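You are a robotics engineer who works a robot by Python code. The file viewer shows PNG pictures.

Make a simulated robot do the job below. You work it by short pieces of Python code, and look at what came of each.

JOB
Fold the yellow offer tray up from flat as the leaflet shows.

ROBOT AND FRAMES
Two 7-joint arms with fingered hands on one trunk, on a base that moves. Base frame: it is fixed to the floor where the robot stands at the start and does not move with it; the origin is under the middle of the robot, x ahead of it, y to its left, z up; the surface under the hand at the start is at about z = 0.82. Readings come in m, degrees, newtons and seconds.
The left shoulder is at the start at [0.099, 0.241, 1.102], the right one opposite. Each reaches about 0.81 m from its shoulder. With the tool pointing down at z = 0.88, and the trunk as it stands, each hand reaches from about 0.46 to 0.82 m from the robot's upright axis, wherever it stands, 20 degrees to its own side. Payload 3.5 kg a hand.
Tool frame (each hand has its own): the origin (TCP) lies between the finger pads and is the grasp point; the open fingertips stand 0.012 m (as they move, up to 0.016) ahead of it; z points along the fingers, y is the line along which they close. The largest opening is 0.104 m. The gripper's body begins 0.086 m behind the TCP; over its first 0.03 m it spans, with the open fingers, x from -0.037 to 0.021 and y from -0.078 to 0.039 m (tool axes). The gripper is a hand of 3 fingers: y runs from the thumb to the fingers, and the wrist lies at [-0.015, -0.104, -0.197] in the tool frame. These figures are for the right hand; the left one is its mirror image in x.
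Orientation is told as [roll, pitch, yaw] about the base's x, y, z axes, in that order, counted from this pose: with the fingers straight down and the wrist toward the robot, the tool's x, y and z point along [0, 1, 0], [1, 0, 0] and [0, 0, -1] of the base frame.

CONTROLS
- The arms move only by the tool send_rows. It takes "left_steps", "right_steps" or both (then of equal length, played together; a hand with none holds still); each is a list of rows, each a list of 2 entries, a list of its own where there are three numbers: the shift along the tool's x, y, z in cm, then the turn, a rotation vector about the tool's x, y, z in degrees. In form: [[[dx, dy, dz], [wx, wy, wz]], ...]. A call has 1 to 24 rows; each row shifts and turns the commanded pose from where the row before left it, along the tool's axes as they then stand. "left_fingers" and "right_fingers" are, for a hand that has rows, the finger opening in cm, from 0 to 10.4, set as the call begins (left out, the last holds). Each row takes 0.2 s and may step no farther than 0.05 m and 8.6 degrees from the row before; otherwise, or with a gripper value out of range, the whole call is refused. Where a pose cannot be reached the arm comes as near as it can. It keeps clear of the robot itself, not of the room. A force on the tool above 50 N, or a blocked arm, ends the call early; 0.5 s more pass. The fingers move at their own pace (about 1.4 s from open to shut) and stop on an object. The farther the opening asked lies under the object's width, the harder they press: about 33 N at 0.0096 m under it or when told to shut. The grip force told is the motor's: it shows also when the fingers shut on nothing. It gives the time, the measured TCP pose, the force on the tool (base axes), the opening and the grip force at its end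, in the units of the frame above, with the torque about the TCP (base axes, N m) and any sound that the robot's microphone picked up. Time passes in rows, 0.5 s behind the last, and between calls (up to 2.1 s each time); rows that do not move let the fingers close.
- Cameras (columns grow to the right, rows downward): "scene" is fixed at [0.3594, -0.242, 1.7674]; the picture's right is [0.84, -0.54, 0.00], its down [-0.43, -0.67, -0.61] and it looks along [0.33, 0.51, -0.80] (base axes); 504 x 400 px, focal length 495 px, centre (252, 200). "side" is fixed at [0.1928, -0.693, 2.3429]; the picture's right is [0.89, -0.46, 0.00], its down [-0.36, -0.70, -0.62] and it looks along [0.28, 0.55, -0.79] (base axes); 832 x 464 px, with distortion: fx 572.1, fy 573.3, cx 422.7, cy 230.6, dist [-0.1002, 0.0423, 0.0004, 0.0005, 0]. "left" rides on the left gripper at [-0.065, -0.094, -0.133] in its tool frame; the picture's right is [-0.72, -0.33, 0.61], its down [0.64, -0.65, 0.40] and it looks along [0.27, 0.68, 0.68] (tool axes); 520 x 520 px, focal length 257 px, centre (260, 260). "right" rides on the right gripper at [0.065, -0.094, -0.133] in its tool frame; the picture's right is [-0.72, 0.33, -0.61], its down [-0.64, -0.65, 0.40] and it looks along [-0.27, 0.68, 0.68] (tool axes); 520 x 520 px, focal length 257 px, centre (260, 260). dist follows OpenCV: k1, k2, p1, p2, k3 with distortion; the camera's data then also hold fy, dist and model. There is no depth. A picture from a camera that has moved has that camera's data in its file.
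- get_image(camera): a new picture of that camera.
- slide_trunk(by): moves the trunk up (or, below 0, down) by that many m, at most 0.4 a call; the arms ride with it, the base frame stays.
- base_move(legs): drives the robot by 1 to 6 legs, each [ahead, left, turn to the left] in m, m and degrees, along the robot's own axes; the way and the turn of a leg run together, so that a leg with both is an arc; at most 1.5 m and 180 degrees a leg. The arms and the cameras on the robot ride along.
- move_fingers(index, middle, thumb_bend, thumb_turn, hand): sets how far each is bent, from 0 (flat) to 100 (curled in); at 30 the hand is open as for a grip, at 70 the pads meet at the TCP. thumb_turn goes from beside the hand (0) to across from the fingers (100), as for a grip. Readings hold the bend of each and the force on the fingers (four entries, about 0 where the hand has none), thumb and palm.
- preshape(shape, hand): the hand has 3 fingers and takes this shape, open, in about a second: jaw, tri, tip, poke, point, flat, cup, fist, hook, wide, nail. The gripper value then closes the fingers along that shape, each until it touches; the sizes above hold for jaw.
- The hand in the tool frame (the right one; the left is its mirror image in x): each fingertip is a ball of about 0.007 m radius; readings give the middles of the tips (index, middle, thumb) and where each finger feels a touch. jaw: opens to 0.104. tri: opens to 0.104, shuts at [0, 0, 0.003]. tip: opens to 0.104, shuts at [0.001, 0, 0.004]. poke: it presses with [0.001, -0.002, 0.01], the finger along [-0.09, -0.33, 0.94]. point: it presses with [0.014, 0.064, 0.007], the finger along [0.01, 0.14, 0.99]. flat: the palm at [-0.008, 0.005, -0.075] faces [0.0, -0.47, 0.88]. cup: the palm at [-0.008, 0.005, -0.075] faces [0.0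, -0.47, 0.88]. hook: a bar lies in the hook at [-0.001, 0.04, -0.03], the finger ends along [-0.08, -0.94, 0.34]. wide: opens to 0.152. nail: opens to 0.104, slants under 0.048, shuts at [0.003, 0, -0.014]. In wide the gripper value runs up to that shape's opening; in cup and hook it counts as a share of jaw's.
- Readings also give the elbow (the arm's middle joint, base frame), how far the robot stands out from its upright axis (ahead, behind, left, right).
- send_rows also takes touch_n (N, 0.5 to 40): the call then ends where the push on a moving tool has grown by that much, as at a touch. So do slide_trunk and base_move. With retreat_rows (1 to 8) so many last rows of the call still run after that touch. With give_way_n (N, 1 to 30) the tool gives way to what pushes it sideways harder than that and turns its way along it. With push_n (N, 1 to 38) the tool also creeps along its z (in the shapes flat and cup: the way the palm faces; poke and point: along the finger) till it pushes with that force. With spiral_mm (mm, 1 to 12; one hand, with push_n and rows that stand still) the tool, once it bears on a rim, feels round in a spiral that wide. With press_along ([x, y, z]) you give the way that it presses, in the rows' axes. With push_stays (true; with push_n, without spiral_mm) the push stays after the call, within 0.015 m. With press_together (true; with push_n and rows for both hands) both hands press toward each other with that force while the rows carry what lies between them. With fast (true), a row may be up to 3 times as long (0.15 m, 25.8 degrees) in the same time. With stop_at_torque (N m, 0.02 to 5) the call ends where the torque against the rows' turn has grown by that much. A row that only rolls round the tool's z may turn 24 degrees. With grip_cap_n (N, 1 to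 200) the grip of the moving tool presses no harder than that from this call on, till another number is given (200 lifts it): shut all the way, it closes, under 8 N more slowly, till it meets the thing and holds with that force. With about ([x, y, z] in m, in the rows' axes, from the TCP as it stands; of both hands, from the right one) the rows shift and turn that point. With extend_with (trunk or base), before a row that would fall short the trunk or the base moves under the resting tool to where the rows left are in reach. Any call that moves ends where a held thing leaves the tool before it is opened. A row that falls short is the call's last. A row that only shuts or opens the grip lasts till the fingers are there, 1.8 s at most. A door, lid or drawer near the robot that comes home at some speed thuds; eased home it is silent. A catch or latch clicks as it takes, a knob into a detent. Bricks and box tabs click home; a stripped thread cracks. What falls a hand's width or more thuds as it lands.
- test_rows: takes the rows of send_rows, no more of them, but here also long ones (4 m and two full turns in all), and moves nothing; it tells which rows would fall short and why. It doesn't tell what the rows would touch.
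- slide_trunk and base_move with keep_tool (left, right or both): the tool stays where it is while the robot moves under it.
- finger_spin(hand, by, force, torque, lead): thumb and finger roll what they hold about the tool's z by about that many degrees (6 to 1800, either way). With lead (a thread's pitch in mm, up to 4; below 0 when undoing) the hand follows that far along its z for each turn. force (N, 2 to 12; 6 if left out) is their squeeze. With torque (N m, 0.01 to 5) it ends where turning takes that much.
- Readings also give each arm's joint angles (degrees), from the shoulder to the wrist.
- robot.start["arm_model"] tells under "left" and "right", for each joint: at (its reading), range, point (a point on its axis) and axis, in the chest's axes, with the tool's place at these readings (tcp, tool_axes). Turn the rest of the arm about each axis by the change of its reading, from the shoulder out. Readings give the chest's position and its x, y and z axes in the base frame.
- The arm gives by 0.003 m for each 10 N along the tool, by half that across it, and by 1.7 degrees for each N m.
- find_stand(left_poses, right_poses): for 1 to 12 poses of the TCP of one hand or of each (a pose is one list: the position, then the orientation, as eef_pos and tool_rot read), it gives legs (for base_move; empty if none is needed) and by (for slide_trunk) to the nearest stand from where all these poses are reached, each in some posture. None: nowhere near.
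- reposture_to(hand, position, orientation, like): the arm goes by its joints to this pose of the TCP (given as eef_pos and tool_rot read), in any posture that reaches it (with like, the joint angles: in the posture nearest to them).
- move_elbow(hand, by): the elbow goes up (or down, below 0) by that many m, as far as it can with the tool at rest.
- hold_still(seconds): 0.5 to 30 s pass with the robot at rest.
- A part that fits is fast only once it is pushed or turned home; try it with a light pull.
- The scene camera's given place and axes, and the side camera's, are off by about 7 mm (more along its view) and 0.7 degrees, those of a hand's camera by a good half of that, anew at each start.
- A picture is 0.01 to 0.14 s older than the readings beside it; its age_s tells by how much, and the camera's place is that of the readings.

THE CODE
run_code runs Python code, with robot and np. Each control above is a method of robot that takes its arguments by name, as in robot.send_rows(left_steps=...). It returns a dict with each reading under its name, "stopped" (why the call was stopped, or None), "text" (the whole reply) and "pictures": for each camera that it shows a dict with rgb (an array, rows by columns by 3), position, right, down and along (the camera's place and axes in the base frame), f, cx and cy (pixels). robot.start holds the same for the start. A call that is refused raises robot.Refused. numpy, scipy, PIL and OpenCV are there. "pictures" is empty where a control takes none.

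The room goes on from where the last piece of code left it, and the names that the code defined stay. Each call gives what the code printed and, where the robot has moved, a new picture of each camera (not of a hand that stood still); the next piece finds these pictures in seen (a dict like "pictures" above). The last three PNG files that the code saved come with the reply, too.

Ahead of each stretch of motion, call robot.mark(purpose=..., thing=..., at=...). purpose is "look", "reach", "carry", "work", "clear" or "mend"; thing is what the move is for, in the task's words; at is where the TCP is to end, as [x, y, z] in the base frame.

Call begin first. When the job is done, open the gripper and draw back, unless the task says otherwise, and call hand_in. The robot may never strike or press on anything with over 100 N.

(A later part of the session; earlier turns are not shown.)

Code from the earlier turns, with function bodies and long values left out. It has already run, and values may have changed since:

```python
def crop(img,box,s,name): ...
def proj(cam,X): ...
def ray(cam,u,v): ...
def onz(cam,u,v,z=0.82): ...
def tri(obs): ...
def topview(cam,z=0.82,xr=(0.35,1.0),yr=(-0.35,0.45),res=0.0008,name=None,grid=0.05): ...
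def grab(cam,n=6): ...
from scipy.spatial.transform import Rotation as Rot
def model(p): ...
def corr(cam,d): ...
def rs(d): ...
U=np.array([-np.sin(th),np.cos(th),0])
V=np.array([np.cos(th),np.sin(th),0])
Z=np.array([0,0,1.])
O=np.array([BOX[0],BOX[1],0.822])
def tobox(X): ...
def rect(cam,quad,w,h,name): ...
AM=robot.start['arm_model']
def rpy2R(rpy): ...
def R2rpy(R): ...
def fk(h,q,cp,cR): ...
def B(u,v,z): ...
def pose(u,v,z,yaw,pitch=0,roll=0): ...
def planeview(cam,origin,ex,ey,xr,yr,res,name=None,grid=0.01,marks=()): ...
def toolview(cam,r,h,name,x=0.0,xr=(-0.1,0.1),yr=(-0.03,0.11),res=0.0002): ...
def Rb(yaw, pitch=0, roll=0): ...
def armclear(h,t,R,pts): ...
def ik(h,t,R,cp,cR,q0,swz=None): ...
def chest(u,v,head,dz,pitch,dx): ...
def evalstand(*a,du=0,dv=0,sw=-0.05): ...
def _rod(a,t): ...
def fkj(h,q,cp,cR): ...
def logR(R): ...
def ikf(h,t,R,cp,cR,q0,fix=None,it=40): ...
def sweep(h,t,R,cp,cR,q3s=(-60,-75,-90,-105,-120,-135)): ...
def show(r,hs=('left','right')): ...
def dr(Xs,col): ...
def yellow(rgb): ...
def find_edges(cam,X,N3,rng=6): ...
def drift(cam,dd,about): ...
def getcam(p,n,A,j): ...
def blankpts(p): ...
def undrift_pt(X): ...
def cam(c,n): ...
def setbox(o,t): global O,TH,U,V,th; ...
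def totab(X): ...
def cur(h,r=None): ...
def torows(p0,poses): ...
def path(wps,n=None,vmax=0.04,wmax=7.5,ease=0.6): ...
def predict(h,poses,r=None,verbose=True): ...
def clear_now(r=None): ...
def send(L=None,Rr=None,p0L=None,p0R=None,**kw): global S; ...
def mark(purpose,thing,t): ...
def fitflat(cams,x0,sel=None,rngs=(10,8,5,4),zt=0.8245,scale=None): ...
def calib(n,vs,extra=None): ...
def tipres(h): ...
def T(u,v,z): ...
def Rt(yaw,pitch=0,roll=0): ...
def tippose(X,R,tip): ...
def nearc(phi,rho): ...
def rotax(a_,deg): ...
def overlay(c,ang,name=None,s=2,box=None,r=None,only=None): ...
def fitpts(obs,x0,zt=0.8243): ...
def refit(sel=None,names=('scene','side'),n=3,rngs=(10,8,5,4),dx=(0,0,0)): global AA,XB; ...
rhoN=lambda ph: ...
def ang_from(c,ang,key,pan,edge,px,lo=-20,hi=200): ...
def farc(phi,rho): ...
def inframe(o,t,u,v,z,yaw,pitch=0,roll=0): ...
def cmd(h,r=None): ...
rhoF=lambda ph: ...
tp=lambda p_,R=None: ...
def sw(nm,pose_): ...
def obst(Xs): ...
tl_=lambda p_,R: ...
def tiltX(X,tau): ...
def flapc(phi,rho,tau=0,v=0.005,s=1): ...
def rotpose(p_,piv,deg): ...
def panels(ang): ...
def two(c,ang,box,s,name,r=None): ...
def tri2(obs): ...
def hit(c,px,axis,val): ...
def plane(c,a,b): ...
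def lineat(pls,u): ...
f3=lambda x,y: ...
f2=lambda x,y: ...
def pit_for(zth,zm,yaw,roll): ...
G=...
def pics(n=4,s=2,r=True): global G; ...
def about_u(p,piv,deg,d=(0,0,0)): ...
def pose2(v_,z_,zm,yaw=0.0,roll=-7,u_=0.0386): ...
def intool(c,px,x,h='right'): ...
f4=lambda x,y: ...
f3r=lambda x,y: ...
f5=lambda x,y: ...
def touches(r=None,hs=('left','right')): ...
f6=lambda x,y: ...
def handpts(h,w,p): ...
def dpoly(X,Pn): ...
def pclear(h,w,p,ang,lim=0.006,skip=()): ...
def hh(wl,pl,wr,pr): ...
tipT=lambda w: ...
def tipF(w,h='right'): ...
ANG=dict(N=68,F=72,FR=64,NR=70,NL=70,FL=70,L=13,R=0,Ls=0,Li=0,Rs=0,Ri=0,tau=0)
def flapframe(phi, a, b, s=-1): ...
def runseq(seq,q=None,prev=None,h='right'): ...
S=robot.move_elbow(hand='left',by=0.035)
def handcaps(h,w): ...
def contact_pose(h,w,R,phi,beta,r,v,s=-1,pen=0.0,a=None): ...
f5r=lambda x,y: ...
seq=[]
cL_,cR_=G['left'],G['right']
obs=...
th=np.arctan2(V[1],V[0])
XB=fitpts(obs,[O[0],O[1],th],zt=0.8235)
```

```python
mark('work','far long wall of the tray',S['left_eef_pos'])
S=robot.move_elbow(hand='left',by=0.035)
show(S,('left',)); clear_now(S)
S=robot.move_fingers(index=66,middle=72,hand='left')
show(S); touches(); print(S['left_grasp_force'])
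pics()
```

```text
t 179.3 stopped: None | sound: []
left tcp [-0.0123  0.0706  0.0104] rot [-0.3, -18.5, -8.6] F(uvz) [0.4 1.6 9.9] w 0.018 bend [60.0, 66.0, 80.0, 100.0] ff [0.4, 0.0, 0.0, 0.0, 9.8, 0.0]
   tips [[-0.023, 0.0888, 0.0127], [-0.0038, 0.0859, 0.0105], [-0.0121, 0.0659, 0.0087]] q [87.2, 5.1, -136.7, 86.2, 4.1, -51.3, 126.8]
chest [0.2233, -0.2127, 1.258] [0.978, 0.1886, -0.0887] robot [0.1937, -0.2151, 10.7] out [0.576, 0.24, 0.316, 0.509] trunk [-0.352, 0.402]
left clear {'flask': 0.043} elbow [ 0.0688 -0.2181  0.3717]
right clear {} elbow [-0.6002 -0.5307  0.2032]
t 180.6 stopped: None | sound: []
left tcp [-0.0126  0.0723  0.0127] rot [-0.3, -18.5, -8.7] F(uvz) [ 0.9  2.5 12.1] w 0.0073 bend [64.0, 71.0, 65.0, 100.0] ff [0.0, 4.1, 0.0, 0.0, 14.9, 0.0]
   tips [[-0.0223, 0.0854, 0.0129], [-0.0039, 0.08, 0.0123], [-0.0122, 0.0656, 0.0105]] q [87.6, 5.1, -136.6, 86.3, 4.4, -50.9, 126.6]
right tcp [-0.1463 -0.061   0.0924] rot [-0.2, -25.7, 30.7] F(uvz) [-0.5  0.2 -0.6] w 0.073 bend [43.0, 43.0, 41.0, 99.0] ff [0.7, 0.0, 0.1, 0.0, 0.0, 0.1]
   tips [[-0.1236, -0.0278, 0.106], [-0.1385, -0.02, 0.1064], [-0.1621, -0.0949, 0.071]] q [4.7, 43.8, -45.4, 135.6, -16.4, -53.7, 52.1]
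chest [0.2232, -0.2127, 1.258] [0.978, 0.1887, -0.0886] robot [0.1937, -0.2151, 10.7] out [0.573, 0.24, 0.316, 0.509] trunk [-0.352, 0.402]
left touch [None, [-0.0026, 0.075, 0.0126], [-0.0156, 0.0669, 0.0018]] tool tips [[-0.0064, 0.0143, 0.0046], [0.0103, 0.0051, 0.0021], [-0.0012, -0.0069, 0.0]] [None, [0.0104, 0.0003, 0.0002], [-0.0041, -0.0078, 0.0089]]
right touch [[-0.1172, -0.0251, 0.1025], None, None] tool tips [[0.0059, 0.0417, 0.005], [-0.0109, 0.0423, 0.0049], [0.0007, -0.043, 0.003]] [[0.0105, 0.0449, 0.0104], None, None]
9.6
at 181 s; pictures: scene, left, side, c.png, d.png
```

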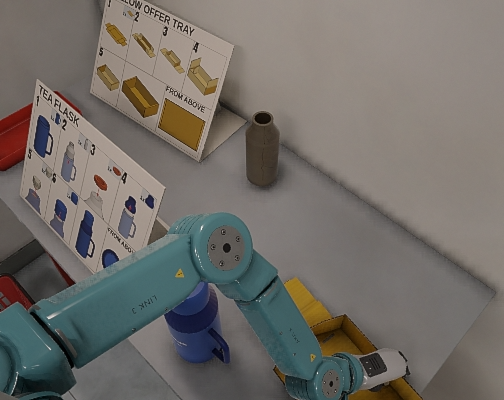

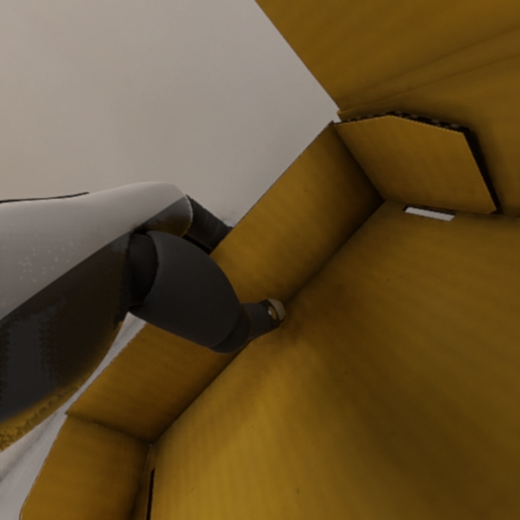

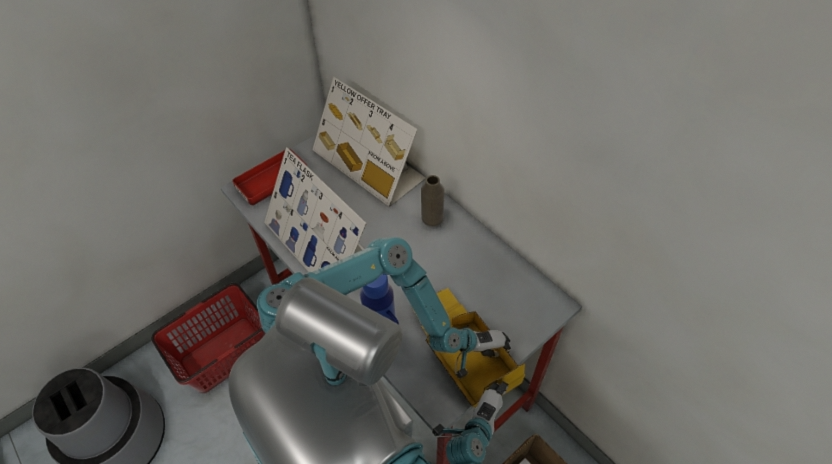

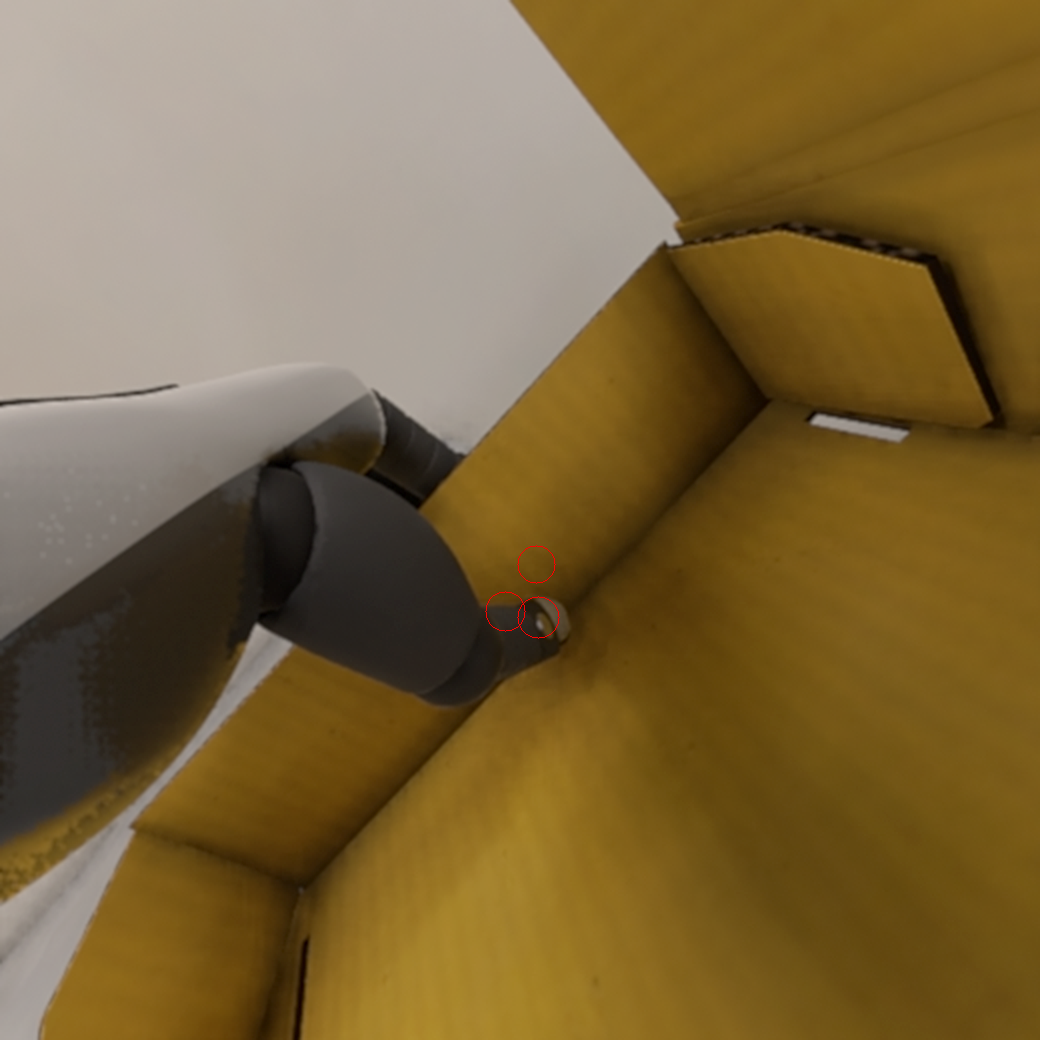

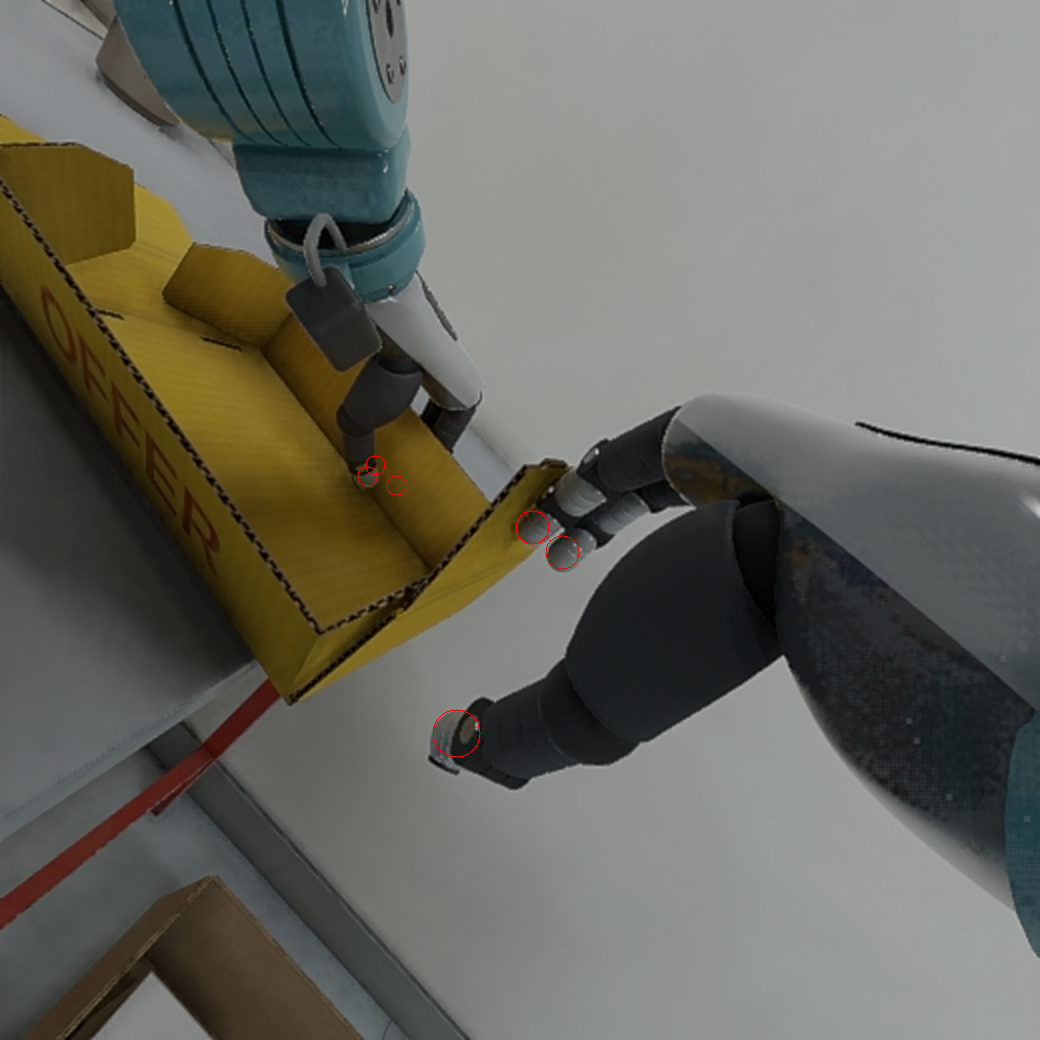

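```python
cL_,cR_=G['left'],G['right']
obs=[(cL_,(-0.1125,0.053),f2(810,419)),(cL_,(-0.1125,0.0235),f2(908,433)),(cL_,(0.1125,0.053),f2(306,940)),
     (cR_,(0.1125,-0.0235),f2(124,316)),(cR_,(0.1125,0.0235),f2(201,338)),(cR_,(0.1125,0.053),f2(240,347)),(cR_,(-0.12,-0.0735),f2(290,704))]
th=np.arctan2(V[1],V[0])
XB=fitpts(obs,[O[0],O[1],th],zt=0.8235)
print(tobox([XB[0],XB[1],0.822]), np.degrees(XB[2]-th))
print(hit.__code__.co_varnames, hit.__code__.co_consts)
for nm,c,px,ax,val in [('F top R',cL_,(668,243),0,-0.1155),('FR corner',cL_,(785,228),0,-0.1155),('FR tip top',cL_,(930,260),0,-0.1155),('F top L',cL_,(132,828),0,0.1155),
   ('N top R',cR_,(320,633),0,-0.1155),('NR corner?',cR_,(400,595),0,-0.1155),('inner tip near',cR_,(527,466),1,-0.069)]:
    try: print(nm, np.round(hit(c,f2(*px),ax,val),4))
    except Exception as e: print(nm,e)
print(cmd('left'),cmd('right'))
```

```text
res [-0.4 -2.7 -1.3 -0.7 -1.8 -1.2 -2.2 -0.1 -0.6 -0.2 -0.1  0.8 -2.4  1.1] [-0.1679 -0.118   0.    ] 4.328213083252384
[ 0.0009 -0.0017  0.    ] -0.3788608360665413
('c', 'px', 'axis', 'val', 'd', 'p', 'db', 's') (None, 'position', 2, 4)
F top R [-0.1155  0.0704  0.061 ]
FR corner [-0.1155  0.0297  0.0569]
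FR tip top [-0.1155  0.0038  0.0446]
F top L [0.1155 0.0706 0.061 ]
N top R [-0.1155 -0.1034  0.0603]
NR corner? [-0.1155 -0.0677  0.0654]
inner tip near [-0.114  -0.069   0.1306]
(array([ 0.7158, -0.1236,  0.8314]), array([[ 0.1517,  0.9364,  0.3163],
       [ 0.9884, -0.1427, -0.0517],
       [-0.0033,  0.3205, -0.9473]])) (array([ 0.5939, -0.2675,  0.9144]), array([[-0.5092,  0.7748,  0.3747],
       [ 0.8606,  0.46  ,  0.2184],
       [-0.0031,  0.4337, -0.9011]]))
at 181 s; pictures: none, as the robot has not moved
```

```python
setbox([XB[0],XB[1],0.822],XB[2])
for z in (0.054,0.056,0.058): print(np.round(hit(cR_,f2(320,633),2,z),4))
show(S,('right',))
pL=cur('left'); 
print(flapframe(90,45,45))
ANG.update({'N':66,'F':90,'FR':90,'NR':90,'R':90})
def rep(nm,w,p,ang,h='right'):
    t,R=p
    I=tobox(t+R@tipF(w,h)); Tt=tobox(t+R@tipT(w))
    print(nm,'tcp',np.round(tobox(t),4),'idx',np.round(I,4),'th',np.round(Tt,4),'hh',hh(0.007,pL,w,p) if h=='right' else '')
    print('     ',pclear(h,w,p,ang,0.004))
for be,r,v,psi,pit,w in [(2,0.04,-0.028,26,26,0.07),(20,0.04,-0.036,24,28,0.07),(40,0.04,-0.044,22,31,0.07),(62,0.04,-0.048,21,33,0.07),(62,0.04,-0.019,21,33,0.07),(80,0.04,-0.017,22,24,0.07),(96,0.04,-0.016,23,15,0.07),(112,0.04,-0.016,24,7,0.07)]:
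    p,l=contact_pose('right',w,Rb(psi,pit),90,be,r,v)
    a=dict(ANG); a['Rs']=be/2; a['Ri']=be/2
    if v>-0.02: a['N']=90
    rep('b%d %s'%(be,l),w,p,a)
```

```text
[-0.115  -0.0941  0.054 ]
[-0.1157 -0.0963  0.056 ]
[-0.1164 -0.0985  0.058 ]
t 180.6 stopped: None | sound: []
right tcp [-0.1476 -0.0583  0.0924] rot [-0.2, -25.7, 30.7] F(uvz) [-0.5  0.2 -0.6] w 0.073 bend [43.0, 43.0, 41.0, 99.0] ff [0.7, 0.0, 0.1, 0.0, 0.0, 0.1]
   tips [[-0.1247, -0.0253, 0.106], [-0.1395, -0.0174, 0.1064], [-0.1636, -0.0921, 0.071]] q [4.7, 43.8, -45.4, 135.6, -16.4, -53.7, 52.1]
chest [0.2232, -0.2127, 1.258] [0.978, 0.1887, -0.0886] robot [0.1937, -0.2151, 10.7] out [0.573, 0.24, 0.316, 0.509] trunk [-0.352, 0.402]
(array([-0.1138,  0.    ,  0.0692]), array([1., 0., 0.]), array([-0., -0.,  1.]))
b2 idx_dist tcp [-0.1488 -0.0647  0.0966] idx [-0.1337 -0.028   0.1116] th [-0.1651 -0.0981  0.0754] hh (0.058, 'cam', 'idx_dist')
      [('Ri', 'idx_dist', 0.0017)]
b20 idx_tip tcp [-0.1327 -0.0727  0.0979] idx [-0.1191 -0.036   0.1142] th [-0.1475 -0.1059  0.0754] hh (0.042, 'cam', 'idx_dist')
      [('Ri', 'idx_tip', 0.0009)]
b40 idx_tip tcp [-0.1141 -0.0803  0.0929] idx [-0.1021 -0.044   0.1113] th [-0.1273 -0.1129  0.0685] hh (0.023, 'cam', 'idx_dist')
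      [('Ri', 'idx_tip', 0.0001)]
b62 idx_tip tcp [-0.0969 -0.0839  0.0809] idx [-0.0858 -0.048   0.1006] th [-0.1092 -0.1159  0.0553] hh (0.005, 'cam', 'idx_dist')
      [('Ri', 'idx_tip', -0.0005)]
b62 idx_tip tcp [-0.0969 -0.0549  0.0809] idx [-0.0858 -0.019   0.1006] th [-0.1092 -0.0869  0.0553] hh (0.019, 'cam', 'idx_prox')
      [('Ri', 'idx_tip', -0.0005)]
b80 idx_tip tcp [-0.0893 -0.0551  0.0737] idx [-0.0766 -0.017   0.0872] th [-0.1035 -0.0902  0.0538] hh (0.012, 'cam', 'idx_prox')
      [('Ri', 'idx_tip', -0.0008)]
b96 mid_tip tcp [-0.0867 -0.0554  0.0679] idx [-0.0727 -0.016   0.0751] th [-0.1025 -0.0927  0.0542] hh (0.009, 'cam', 'idx_prox')
      [('Ri', 'mid_tip', -0.0008)]
b112 mid_tip tcp [-0.0862 -0.0557  0.0636] idx [-0.0713 -0.016   0.0649] th [-0.1033 -0.0941  0.0556] hh (0.009, 'cam', 'idx_prox')
      [('Ri', 'mid_tip', -0.0007)]
at 181 s; pictures: none, as the robot has not moved
```

```python
def rot_about(p,piv,axis,deg,d=(0,0,0)):
    Rm=Rot.from_rotvec(np.radians(deg)*np.array(axis)).as_matrix()
    return (piv+Rm@(p[0]-piv)+d[0]*U+d[1]*V+d[2]*Z, Rm@p[1])
pL=cur('left'); thL=pL[0]+pL[1]@np.array(S['left_fingertips'][2])
for deg in (0,-8,-12,8):
    p=rot_about(pL,thL,V,deg)
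    print(deg,'cam',np.round(tobox(p[0]+p[1]@np.array([-0.065,-0.094,-0.133])),3),'wrist',np.round(tobox(p[0]+p[1]@np.array([0.015,-0.104,-0.197])),3))
    for be in (30,45,62,80):
        a=dict(ANG); a['Rs']=be/2; a['Ri']=be/2
        print('   ',be,[x for x in pclear('left',0.007,p,a,0.03) if x[0] in('Ri','Rs','N')])
    predict('left',[rot_about(cmd('left'),thL,V,deg*k/3) for k in (1,2,3)])
```

```text
0 cam [-0.046 -0.068  0.109] wrist [ 0.039 -0.079  0.166]
    30 [('Ri', 'cam', 0.0172)]
    45 [('Ri', 'cam', 0.0037)]
    62 [('Ri', 'cam', -0.0054)]
    80 [('Ri', 'cam', 0.0053)]
left rows 3 min clear 0.043 flask at 0 max ik err 0.0001 end q [  87.    5. -137.   86.    4.  -51.  127.] elbow [ 0.0683 -0.2194  0.3707]
-8 cam [-0.032 -0.068  0.113] wrist [ 0.06  -0.079  0.158]
    30 []
    45 [('Ri', 'cam', 0.0178)]
    62 [('Ri', 'cam', 0.0088)]
    80 [('Ri', 'cam', 0.015)]
left rows 3 min clear 0.019 flask at 2 max ik err 0.0000 end q [  84.   10. -134.   86.   -6.  -48.  134.] elbow [ 0.0926 -0.223   0.3574]
-12 cam [-0.025 -0.068  0.114] wrist [ 0.07  -0.079  0.152]
    30 []
    45 [('Ri', 'cam', 0.0251)]
    62 [('Ri', 'cam', 0.0159)]
    80 [('Ri', 'cam', 0.0204)]
left rows 3 min clear 0.006 flask at 2 max ik err 0.0000 end q [  82.   12. -132.   85.  -11.  -46.  138.] elbow [ 0.104  -0.226   0.3495]
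8 cam [-0.06  -0.068  0.104] wrist [ 0.017 -0.079  0.172]
    30 [('N', 'cam', 0.0293), ('Ri', 'cam', 0.0062)]
    45 [('N', 'cam', 0.0293), ('Ri', 'cam', -0.0073)]
    62 [('N', 'cam', 0.0293), ('Ri', 'cam', -0.0186)]
    80 [('N', 'cam', 0.0293), ('Ri', 'cam', -0.001)]
left rows 3 min clear 0.051 flask at 0 max ik err 0.0000 end q [  89.   -0. -139.   84.   12.  -54.  120.] elbow [ 0.0428 -0.2192  0.3803]
at 181 s; pictures: none, as the robot has not moved
```

```python
print([j['range'] for j in AM['left']['joints']] if 'joints' in AM['left'] else AM['left'].keys())
RS=[]
for be,r,v,psi,pit,w in [(40,0.04,-0.044,22,31,0.07),(62,0.04,-0.048,21,33,0.07),(62,0.04,-0.019,21,33,0.07),(80,0.04,-0.017,22,24,0.07),(96,0.04,-0.016,23,15,0.07),(112,0.04,-0.016,24,7,0.07)]:
    RS.append((be,w,contact_pose('right',w,Rb(psi,pit),90,be,r,v)[0]))
def evalL(p):
    c1=min([x[2] for be in (45,55,65,75) for x in pclear('left',0.007,p,dict(ANG,Rs=be/2,Ri=be/2),0.05) if x[0] in('Ri',)]+[0.05])
    c2=min(hh(0.007,p,w,pr)[0] for be,w,pr in RS)
    return round(c1,4),c2
import io,contextlib
for dy,dr,dp in [(0,0,0),(-6,0,0),(-10,0,0),(0,-6,0),(0,0,-8),(0,0,-14),(-6,0,-8),(0,-6,-8),(-6,-4,-8),(-6,0,-14),(0,-8,-14),(-8,-4,-14)]:
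    def mk(p,f=1):
        p=rot_about(p,thL,Z,dy*f); p=rot_about(p,thL,V,dr*f); return about_u(p,thL,-dp*f)
    p=mk(pL)
    print((dy,dr,dp),'cam',np.round(tobox(p[0]+p[1]@np.array([-0.065,-0.094,-0.133])),3),evalL(p),end=' ')
    predict('left',[mk(cmd('left'),k/3) for k in (1,2,3)])
```

```text
dict_keys(['at', 'range', 'point', 'axis', 'slides', 'tcp', 'tool_axes'])
(0, 0, 0) cam [-0.046 -0.068  0.109] (-0.005, 0.005) left rows 3 min clear 0.043 flask at 0 max ik err 0.0001 end q [  87.    5. -137.   86.    4.  -51.  127.] elbow [ 0.0683 -0.2194  0.3707]
(-6, 0, 0) cam [-0.032 -0.071  0.109] (0.0078, 0.019) left rows 3 min clear 0.038 flask at 2 max ik err 0.0000 end q [  88.    7. -138.   85.   -2.  -45.  127.] elbow [ 0.0776 -0.2187  0.3735]
(-10, 0, 0) cam [-0.022 -0.072  0.109] (0.017, 0.027) left rows 3 min clear 0.035 flask at 2 max ik err 0.0000 end q [  88.    8. -138.   85.   -6.  -41.  128.] elbow [ 0.0837 -0.2186  0.3745]
(0, -6, 0) cam [-0.036 -0.068  0.112] (0.0052, 0.014) left rows 3 min clear 0.025 flask at 2 max ik err 0.0000 end q [  85.    9. -135.   86.   -3.  -49.  132.] elbow [ 0.0867 -0.2218  0.361 ]
(0, 0, -8) cam [-0.046 -0.053  0.127] (0.0027, -0.006) left rows 3 min clear 0.049 flask at 0 max ik err 0.0000 end q [  90.    4. -137.   83.   16.  -42.  122.] elbow [ 0.0622 -0.2164  0.3883]
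(0, 0, -14) cam [-0.046 -0.041  0.139] (0.0098, -0.008) left rows 3 min clear 0.053 flask at 0 max ik err 0.0001 end q [  93.    2. -139.   80.   27.  -34.  117.] elbow [ 0.0524 -0.2152  0.4017]
(-6, 0, -8) cam [-0.032 -0.056  0.128] (0.0147, 0.008) left rows 3 min clear 0.047 flask at 0 max ik err 0.0000 end q [  91.    5. -138.   83.   10.  -36.  123.] elbow [ 0.0709 -0.2158  0.39  ]
(0, -6, -8) cam [-0.036 -0.053  0.13 ] (0.0123, 0.003) left rows 3 min clear 0.043 flask at 0 max ik err 0.0000 end q [  88.    8. -135.   84.    9.  -40.  128.] elbow [ 0.0813 -0.2178  0.3782]
(-6, -4, -8) cam [-0.025 -0.056  0.129] (0.0211, 0.014) left rows 3 min clear 0.043 flask at 0 max ik err 0.0000 end q [  89.    8. -136.   83.    4.  -34.  127.] elbow [ 0.0844 -0.2173  0.3817]
(-6, 0, -14) cam [-0.032 -0.043  0.14 ] (0.0212, 0.006) left rows 3 min clear 0.051 flask at 0 max ik err 0.0001 end q [  93.    3. -141.   80.   21.  -28.  119.] elbow [ 0.0601 -0.2146  0.4029]
(0, -8, -14) cam [-0.032 -0.04   0.143] (0.0231, 0.007) left rows 3 min clear 0.045 flask at 0 max ik err 0.0001 end q [  90.    7. -136.   81.   17.  -32.  125.] elbow [ 0.0786 -0.2161  0.3879]
(-8, -4, -14) cam [-0.02  -0.044  0.141] (0.0308, 0.018) left rows 3 min clear 0.047 flask at 0 max ik err 0.0001 end q [  91.    7. -138.   80.   13.  -25.  123.] elbow [ 0.0775 -0.2153  0.3936]
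at 181 s; pictures: none, as the robot has not moved
```

```python
pL0=cur('left'); pL=rot_about(pL0,thL,Z,-10)
seq=[]
for be,r,v,psi,pit,w,N in [(18,0.04,-0.036,23,28,0.07,66),(38,0.039,-0.045,19,32,0.07,66),(56,0.037,-0.048,16,35,0.07,66),(58,0.037,-0.014,16,35,0.07,90),(78,0.038,-0.0085,18,25,0.07,90),(96,0.039,-0.005,20,16,0.07,90),(112,0.04,-0.003,22,8,0.07,90)]:
    p,l=contact_pose('right',w,Rb(psi,pit),90,be,r,v)
    a=dict(ANG,Rs=be/2,Ri=be/2,N=N)
    rep('b%d %s'%(be,l),w,p,a); seq.append(('b%d'%be,w,p))
cp=np.array(S['chest position']); cR=np.array(S['chest axes']).T
print(np.round(cR,3))
runseq(seq)
```

```text
b18 idx_tip tcp [-0.1338 -0.0729  0.0978] idx [-0.1208 -0.036   0.1142] th [-0.148  -0.1064  0.0754] hh (0.067, 'cam', 'idx_dist')
      [('Ri', 'idx_tip', 0.001)]
b38 idx_tip tcp [-0.1145 -0.0816  0.0921] idx [-0.1045 -0.045   0.1112] th [-0.1258 -0.1144  0.0671] hh (0.048, 'cam', 'idx_dist')
      [('Ri', 'idx_tip', 0.0002)]
b56 idx_tip tcp [-0.1001 -0.084   0.0817] idx [-0.0924 -0.048   0.1027] th [-0.1093 -0.1161  0.0549] hh (0.035, 'cam', 'idx_dist')
      [('Ri', 'idx_tip', -0.0004)]
b58 idx_tip tcp [-0.0988 -0.05    0.0806] idx [-0.091  -0.014   0.1016] th [-0.108  -0.0821  0.0538] hh (0.045, 'cam', 'idx_prox')
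      [('N', 'th_tip', 0.0016), ('NR', 'th_tip', 0.0036), ('Ri', 'idx_tip', -0.0004)]
b78 idx_tip tcp [-0.0893 -0.0472  0.0742] idx [-0.0794 -0.0085  0.0885] th [-0.1009 -0.0829  0.0537] hh (0.037, 'cam', 'idx_prox')
      [('N', 'th_tip', 0.0023), ('Ri', 'idx_tip', -0.0008)]
b96 mid_tip tcp [-0.0856 -0.0449  0.0673] idx [-0.0737 -0.005   0.0752] th [-0.0993 -0.0828  0.0529] hh (0.034, 'cam', 'idx_prox')
      [('N', 'th_tip', 0.0023), ('Ri', 'mid_tip', -0.0008)]
b112 mid_tip tcp [-0.0848 -0.0431  0.0629] idx [-0.0713 -0.003   0.0649] th [-0.1005 -0.082   0.0542] hh (0.034, 'cam', 'idx_prox')
      [('N', 'th_tip', 0.0015), ('Ri', 'mid_tip', -0.0007)]
[[ 0.978 -0.19   0.087]
 [ 0.189  0.982  0.017]
 [-0.089  0.     0.996]]
b18 F [-0.1208 -0.036   0.1142] th [-0.148  -0.1064  0.0754] [  1.  38. -47. 137. -26. -58.  53.] 0.0 min q6 56 elbow [-0.47 -0.36  0.18]
b38 F [-0.1045 -0.045   0.1112] th [-0.1258 -0.1144  0.0671] [ -4.  31. -49. 134. -40. -57.  56.] 0.0 min q6 57 elbow [-0.44 -0.38  0.16]
b56 F [-0.0924 -0.048   0.1027] th [-0.1093 -0.1161  0.0549] [ -6.  26. -51. 129. -51. -55.  61.] 0.0 min q6 55 elbow [-0.42 -0.4   0.15]
b58 F [-0.091  -0.014   0.1016] th [-0.108  -0.0821  0.0538] [ -1.  25. -49. 125. -45. -54.  59.] 0.0 min q6 54 elbow [-0.41 -0.37  0.15]
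b78 F [-0.0794 -0.0085  0.0885] th [-0.1009 -0.0829  0.0537] [  6.  23. -49. 126. -28. -63.  49.] 0.0 min q6 59 elbow [-0.4  -0.34  0.15]
b96 F [-0.0737 -0.005   0.0752] th [-0.0993 -0.0828  0.0529] [ 12.  22. -48. 125. -14. -72.  43.] 0.0 min q6 67 elbow [-0.39 -0.31  0.15]
b112 F [-0.0713 -0.003   0.0649] th [-0.1005 -0.082   0.0542] [ 17.  21. -47. 123.  -4. -78.  38.] 0.0 min q6 75 elbow [-0.38 -0.29  0.15]
at 181 s; pictures: none, as the robot has not moved
```

```python
seq=[]
for be,r,v,psi,pit,w,N in [(18,0.04,-0.036,22,29,0.07,66),(38,0.039,-0.047,17,34,0.07,66),(55,0.037,-0.051,12,38,0.07,66)]:
    p,l=contact_pose('right',w,Rb(psi,pit),90,be,r,v,pen=0.001)
    rep('b%d %s'%(be,l),w,p,dict(ANG,Rs=be/2,Ri=be/2,N=N)); seq.append(('b%d'%be,w,p))
runseq(seq)
p0R=cmd('right')
PR_=path([p0R]+[s[2] for s in seq],n=9)
PL_=[rot_about(pL0,thL,Z,-10*min(1,k/4)) for k in range(1,10)]
print([np.round(tobox(p[0]+p[1]@tipF(0.07)),3).tolist() for p in PR_])
mark('work','right inner wall of the tray',PR_[-1][0])
send(L=PL_,Rr=PR_,p0L=pL0,p0R=p0R)
show(S); touches(); pics()
```

```text
b18 idx_tip tcp [-0.1321 -0.0729  0.0969] idx [-0.1199 -0.036   0.1139] th [-0.1456 -0.1062  0.0738] hh (0.066, 'cam', 'idx_dist')
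      [('Ri', 'idx_tip', 0.0)]
b38 idx_tip tcp [-0.1122 -0.0832  0.0902] idx [-0.1038 -0.047   0.1106] th [-0.1221 -0.1156  0.0641] hh (0.047, 'cam', 'idx_dist')
      [('Ri', 'idx_tip', -0.0008)]
b55 idx_tip tcp [-0.0975 -0.0864  0.0795] idx [-0.0925 -0.051   0.1024] th [-0.1041 -0.1176  0.0511] hh (0.034, 'cam', 'idx_dist')
      [('Ri', 'idx_tip', -0.0014)]
b18 F [-0.1199 -0.036   0.1139] th [-0.1456 -0.1062  0.0738] [ -0.  37. -47. 137. -29. -57.  54.] 0.0 min q6 56 elbow [-0.47 -0.36  0.18]
b38 F [-0.1038 -0.047   0.1106] th [-0.1221 -0.1156  0.0641] [ -6.  29. -49. 132. -46. -56.  59.] 0.0 min q6 56 elbow [-0.43 -0.4   0.16]
b55 F [-0.0925 -0.051   0.1024] th [-0.1041 -0.1176  0.0511] [ -9.  22. -51. 126. -61. -55.  66.] 0.0 min q6 55 elbow [-0.4  -0.42  0.15]
[[-0.129, -0.026, 0.11], [-0.125, -0.031, 0.112], [-0.12, -0.036, 0.114], [-0.114, -0.041, 0.114], [-0.107, -0.045, 0.112], [-0.102, -0.048, 0.11], [-0.098, -0.049, 0.107], [-0.095, -0.05, 0.105], [-0.092, -0.051, 0.102]]
t 182.9 stopped: None | sound: []
left tcp [-0.013   0.072   0.0135] rot [-0.1, -18.1, -18.8] F(uvz) [ 1.   2.1 14.3] w 0.005 bend [66.0, 72.0, 65.0, 100.0] ff [3.9, 3.2, 0.0, 0.1, 17.7, 0.0]
   tips [[-0.0239, 0.0806, 0.0137], [-0.0058, 0.0799, 0.0147], [-0.0124, 0.0651, 0.0104]] q [86.0, 11.1, -132.9, 86.4, -3.8, -40.9, 120.3]
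right tcp [-0.0973 -0.0853  0.0803] rot [0.8, -38.6, 15.8] F(uvz) [-1.5  0.9  1.9] w 0.072 bend [42.0, 43.0, 41.0, 99.0] ff [2.8, 0.0, 0.0, 0.0, 0.0, 0.0]
   tips [[-0.0838, -0.0514, 0.1044], [-0.1008, -0.0476, 0.1027], [-0.1029, -0.1165, 0.0511]] q [-9.7, 21.4, -50.0, 125.6, -62.0, -53.5, 66.4]
chest [0.2236, -0.2114, 1.2579] [0.978, 0.1887, -0.0889] robot [0.1937, -0.2151, 10.7] out [0.572, 0.24, 0.35, 0.4] trunk [-0.352, 0.402]
left touch [[-0.0268, 0.0735, 0.0626], [-0.005, 0.074, 0.0143], [-0.0141, 0.0665, 0.0033]] tool tips [[-0.0067, 0.0116, 0.0036], [0.0097, 0.0045, 0.0002], [-0.0022, -0.0072, 0.0009]] [[-0.0122, 0.0217, -0.0445], [0.0081, -0.001, -0.0012], [-0.0032, -0.0076, 0.0083]]
right touch [[-0.0783, -0.0455, 0.1], None, None] tool tips [[0.0065, 0.0431, 0.0037], [-0.0109, 0.0423, 0.0049], [0.0007, -0.043, 0.003]] [[0.0106, 0.0457, 0.0114], None, None]
at 183 s; pictures: scene, right, left, side, c.png, d.png
```

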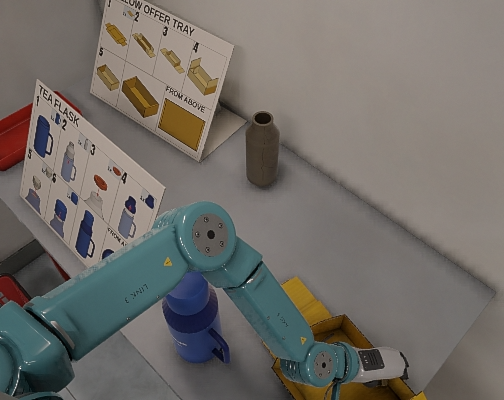

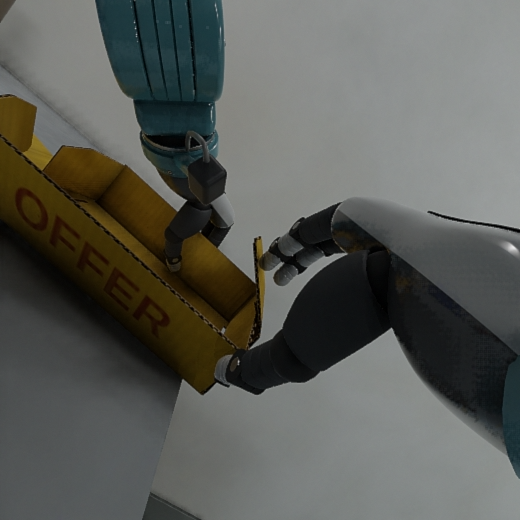

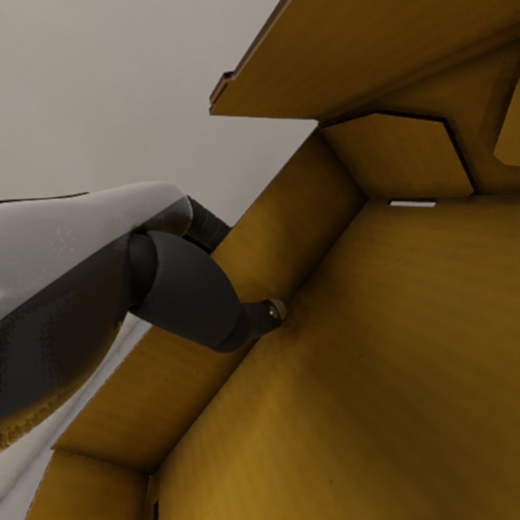

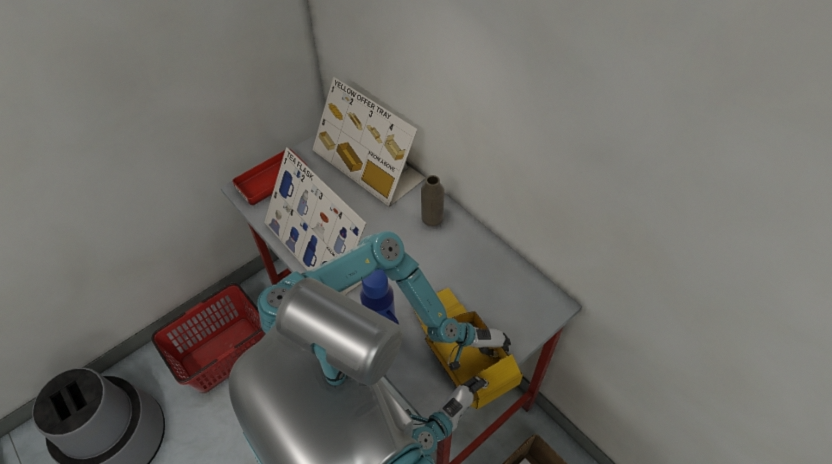

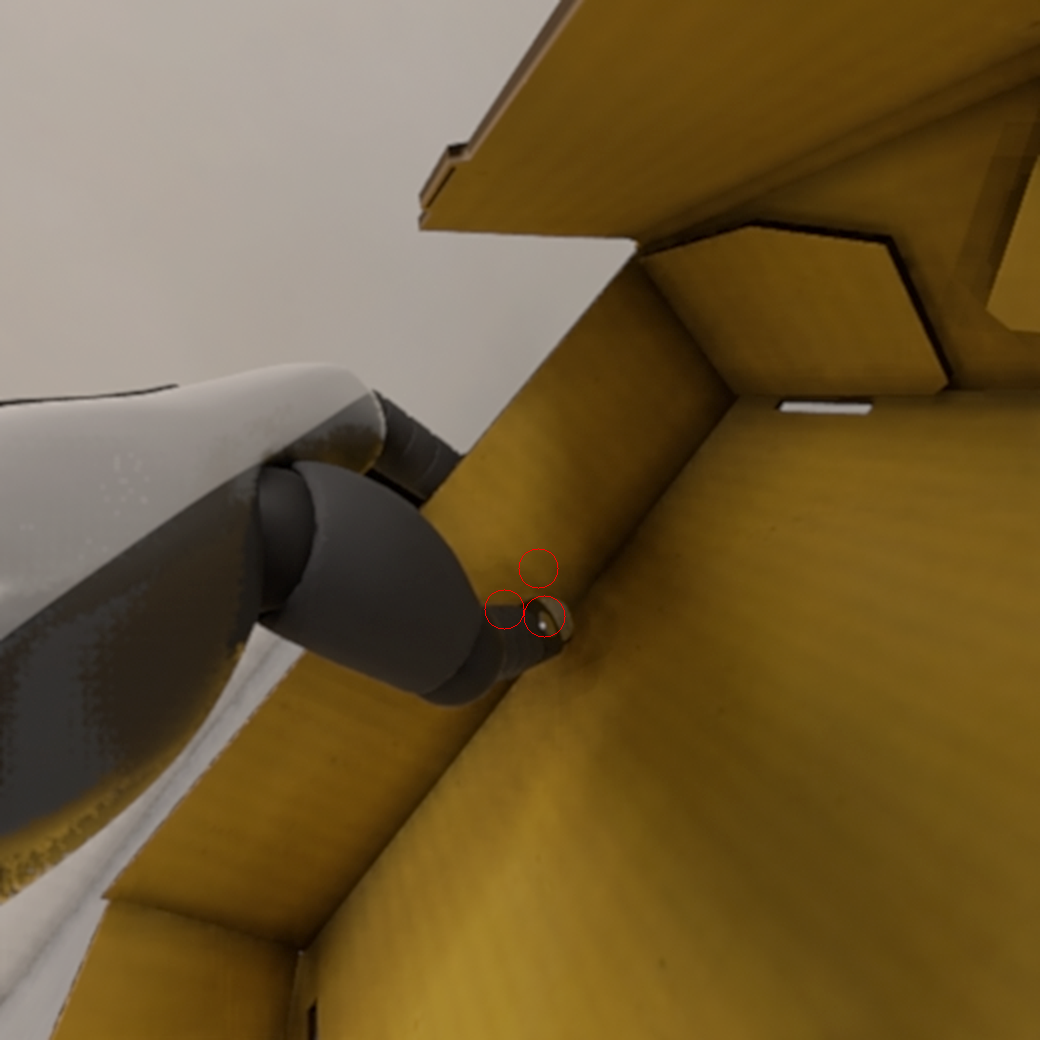

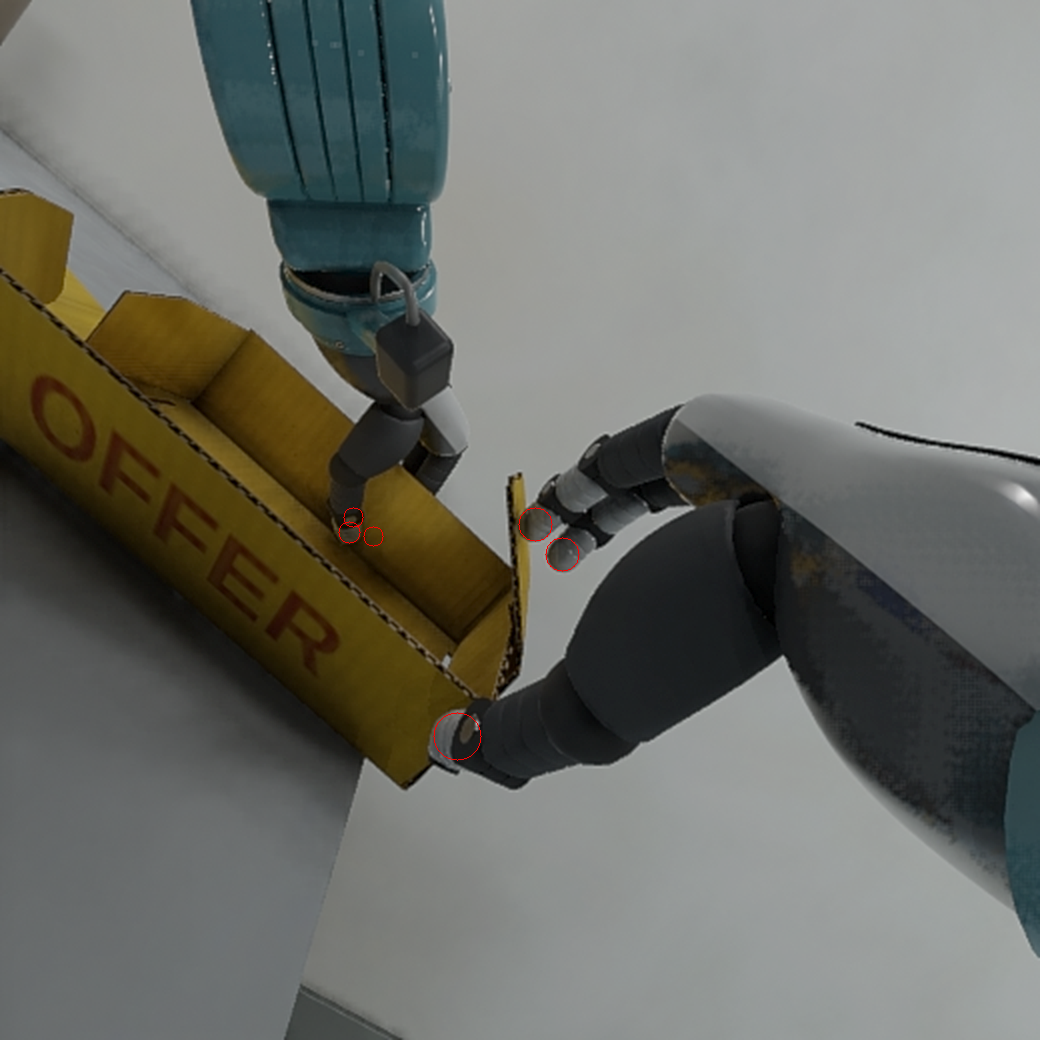

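```python
cL_,cR_=G['left'],G['right']
obs=[(cL_,(-0.1125,0.053),f2(780,407)),(cL_,(-0.1125,0.0235),f2(873,407)),(cL_,(0.1125,0.053),f2(313,1006)),
     (cR_,(0.1125,0.053),f2(176,404)),(cR_,(-0.12,-0.0735),f2(405,788))]
th=np.arctan2(V[1],V[0])
XB=fitpts(obs,[O[0],O[1],th],zt=0.8235)
print(tobox([XB[0],XB[1],0.822]), np.degrees(XB[2]-th))
setbox([XB[0],XB[1],0.822],XB[2]); show(S)
print('inner far corner',np.round(hit(cL_,f2(421,228),1,0.069),4),'near',np.round(hit(cR_,f2(515,480),1,-0.069),4))
ANG.update(Rs=28,Ri=28,N=66)
overlay(G['left'],ANG,'c.png',2,r=S)
overlay(G['right'],ANG,'d.png',4,box=(150,200,330,420),r=S)
```

```text
res [-0.3 -1.3 -0.3 -0.2 -2.5 -1.  -1.8 -0.6 -0.2  2. ] [-0.1643 -0.1197  0.    ] 2.750806440713471
[ 0.0033 -0.0023  0.    ] -1.577406642538913
t 182.9 stopped: None | sound: []
left tcp [-0.0143  0.0748  0.0135] rot [-0.1, -18.1, -18.8] F(uvz) [ 1.1  2.1 14.3] w 0.005 bend [66.0, 72.0, 65.0, 100.0] ff [3.9, 3.2, 0.0, 0.1, 17.7, 0.0]
   tips [[-0.025, 0.0836, 0.0137], [-0.0068, 0.0824, 0.0147], [-0.0139, 0.0678, 0.0104]] q [86.0, 11.1, -132.9, 86.4, -3.8, -40.9, 120.3]
right tcp [-0.1029 -0.0802  0.0803] rot [0.8, -38.6, 15.8] F(uvz) [-1.4  0.9  1.9] w 0.072 bend [42.0, 43.0, 41.0, 99.0] ff [2.8, 0.0, 0.0, 0.0, 0.0, 0.0]
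   tips [[-0.0884, -0.0467, 0.1044], [-0.1053, -0.0425, 0.1027], [-0.1094, -0.1113, 0.0511]] q [-9.7, 21.4, -50.0, 125.6, -62.0, -53.5, 66.4]
chest [0.2236, -0.2114, 1.2579] [0.978, 0.1887, -0.0889] robot [0.1937, -0.2151, 10.7] out [0.572, 0.24, 0.35, 0.4] trunk [-0.352, 0.402]
inner far corner [-0.0703  0.069   0.1091] near [-0.0712 -0.069   0.113 ]
at 183 s; pictures: c.png, d.png
```

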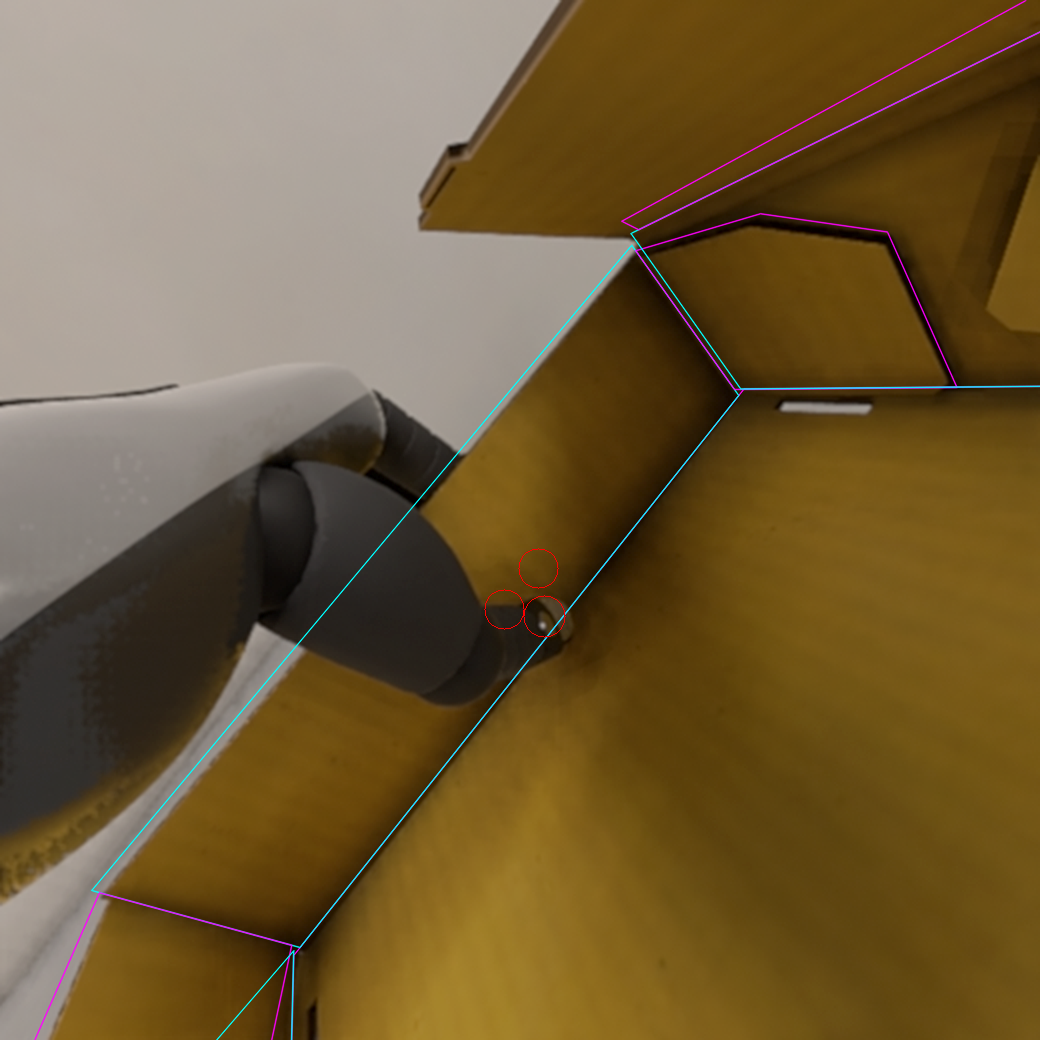

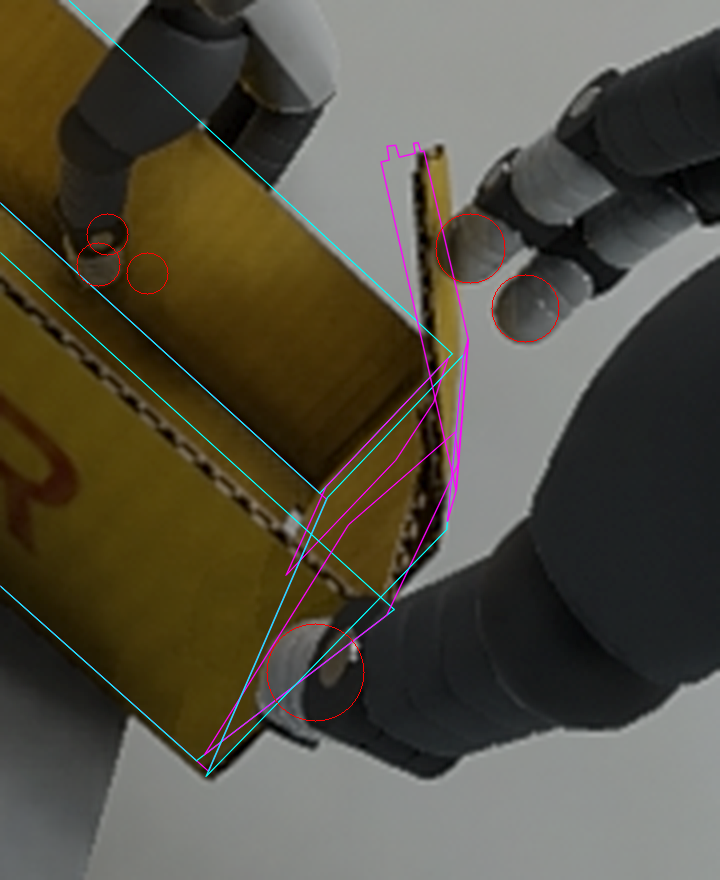

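```python
p0R=cmd('right')
TT=np.array([0.0007,-0.043,0.003])
R1=Rb(12,38)
w1=tippose(B(-0.106,-0.103,0.0485),R1,TT)
w2=tippose(B(-0.104,-0.079,0.0485),Rb(13,36),TT)
PR_=path([p0R,w1,w2],n=6)
for p in PR_: print(np.round(tobox(p[0]+p[1]@TT),4),np.round(tobox(p[0]+p[1]@np.array([0.0065,0.043,0.004])),4))
mark('work','near long wall of the tray',PR_[-1][0])
send(Rr=PR_,p0R=p0R)
show(S); touches(); pics()
```

```text
[-0.1078 -0.108   0.0496] [-0.0871 -0.0428  0.1021]
[-0.106  -0.103   0.0485] [-0.0861 -0.0373  0.1007]
[-0.105  -0.0961  0.0483] [-0.0846 -0.03    0.0997]
[-0.1042 -0.0889  0.0482] [-0.0834 -0.0224  0.0989]
[-0.104  -0.0832  0.0483] [-0.0828 -0.0163  0.0985]
[-0.104  -0.079   0.0485] [-0.0826 -0.0119  0.0982]
t 184.7 stopped: None | sound: []
left tcp [-0.0144  0.0748  0.0135] rot [-0.1, -18.1, -18.7] F(uvz) [ 0.9  1.  13.9] w 0.0045 bend [66.0, 72.0, 65.0, 100.0] ff [3.2, 3.1, 0.1, 0.0, 18.1, 0.0]
   tips [[-0.0251, 0.0827, 0.0135], [-0.0069, 0.0824, 0.0147], [-0.014, 0.0679, 0.0104]] q [85.9, 11.0, -132.9, 86.2, -3.9, -40.8, 120.3]
right tcp [-0.0964 -0.0468  0.0751] rot [-0.2, -36.1, 15.6] F(uvz) [-1.  -5.   2.9] w 0.068 bend [43.0, 43.0, 45.0, 99.0] ff [2.1, 0.0, 0.0, 0.0, 1.9, 0.1]
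   tips [[-0.0829, -0.012, 0.0967], [-0.0988, -0.0083, 0.0961], [-0.1044, -0.0808, 0.0482]] q [-4.1, 18.6, -47.7, 122.5, -53.1, -54.8, 60.5]
chest [0.2229, -0.2123, 1.258] [0.978, 0.1887, -0.0885] robot [0.1937, -0.2151, 10.7] out [0.572, 0.24, 0.35, 0.386] trunk [-0.352, 0.402]
left touch [[-0.028, 0.0773, 0.0629], [-0.0064, 0.0761, 0.0138], [-0.0169, 0.0694, 0.0043]] tool tips [[-0.0071, 0.0107, 0.0035], [0.0097, 0.0045, 0.0002], [-0.0022, -0.0072, 0.0009]] [[-0.0119, 0.0223, -0.0447], [0.0079, -0.0016, -0.0008], [-0.0043, -0.0068, 0.0075]]
right touch [[-0.0787, -0.0087, 0.0927], None, [-0.1036, -0.0745, 0.0471]] tool tips [[0.0055, 0.0426, 0.0043], [-0.0109, 0.0423, 0.0049], [-0.0002, -0.044, 0.0012]] [[0.0088, 0.0436, 0.01], None, [-0.0008, -0.0396, 0.0058]]
at 185 s; pictures: scene, right, side, c.png, d.png
```

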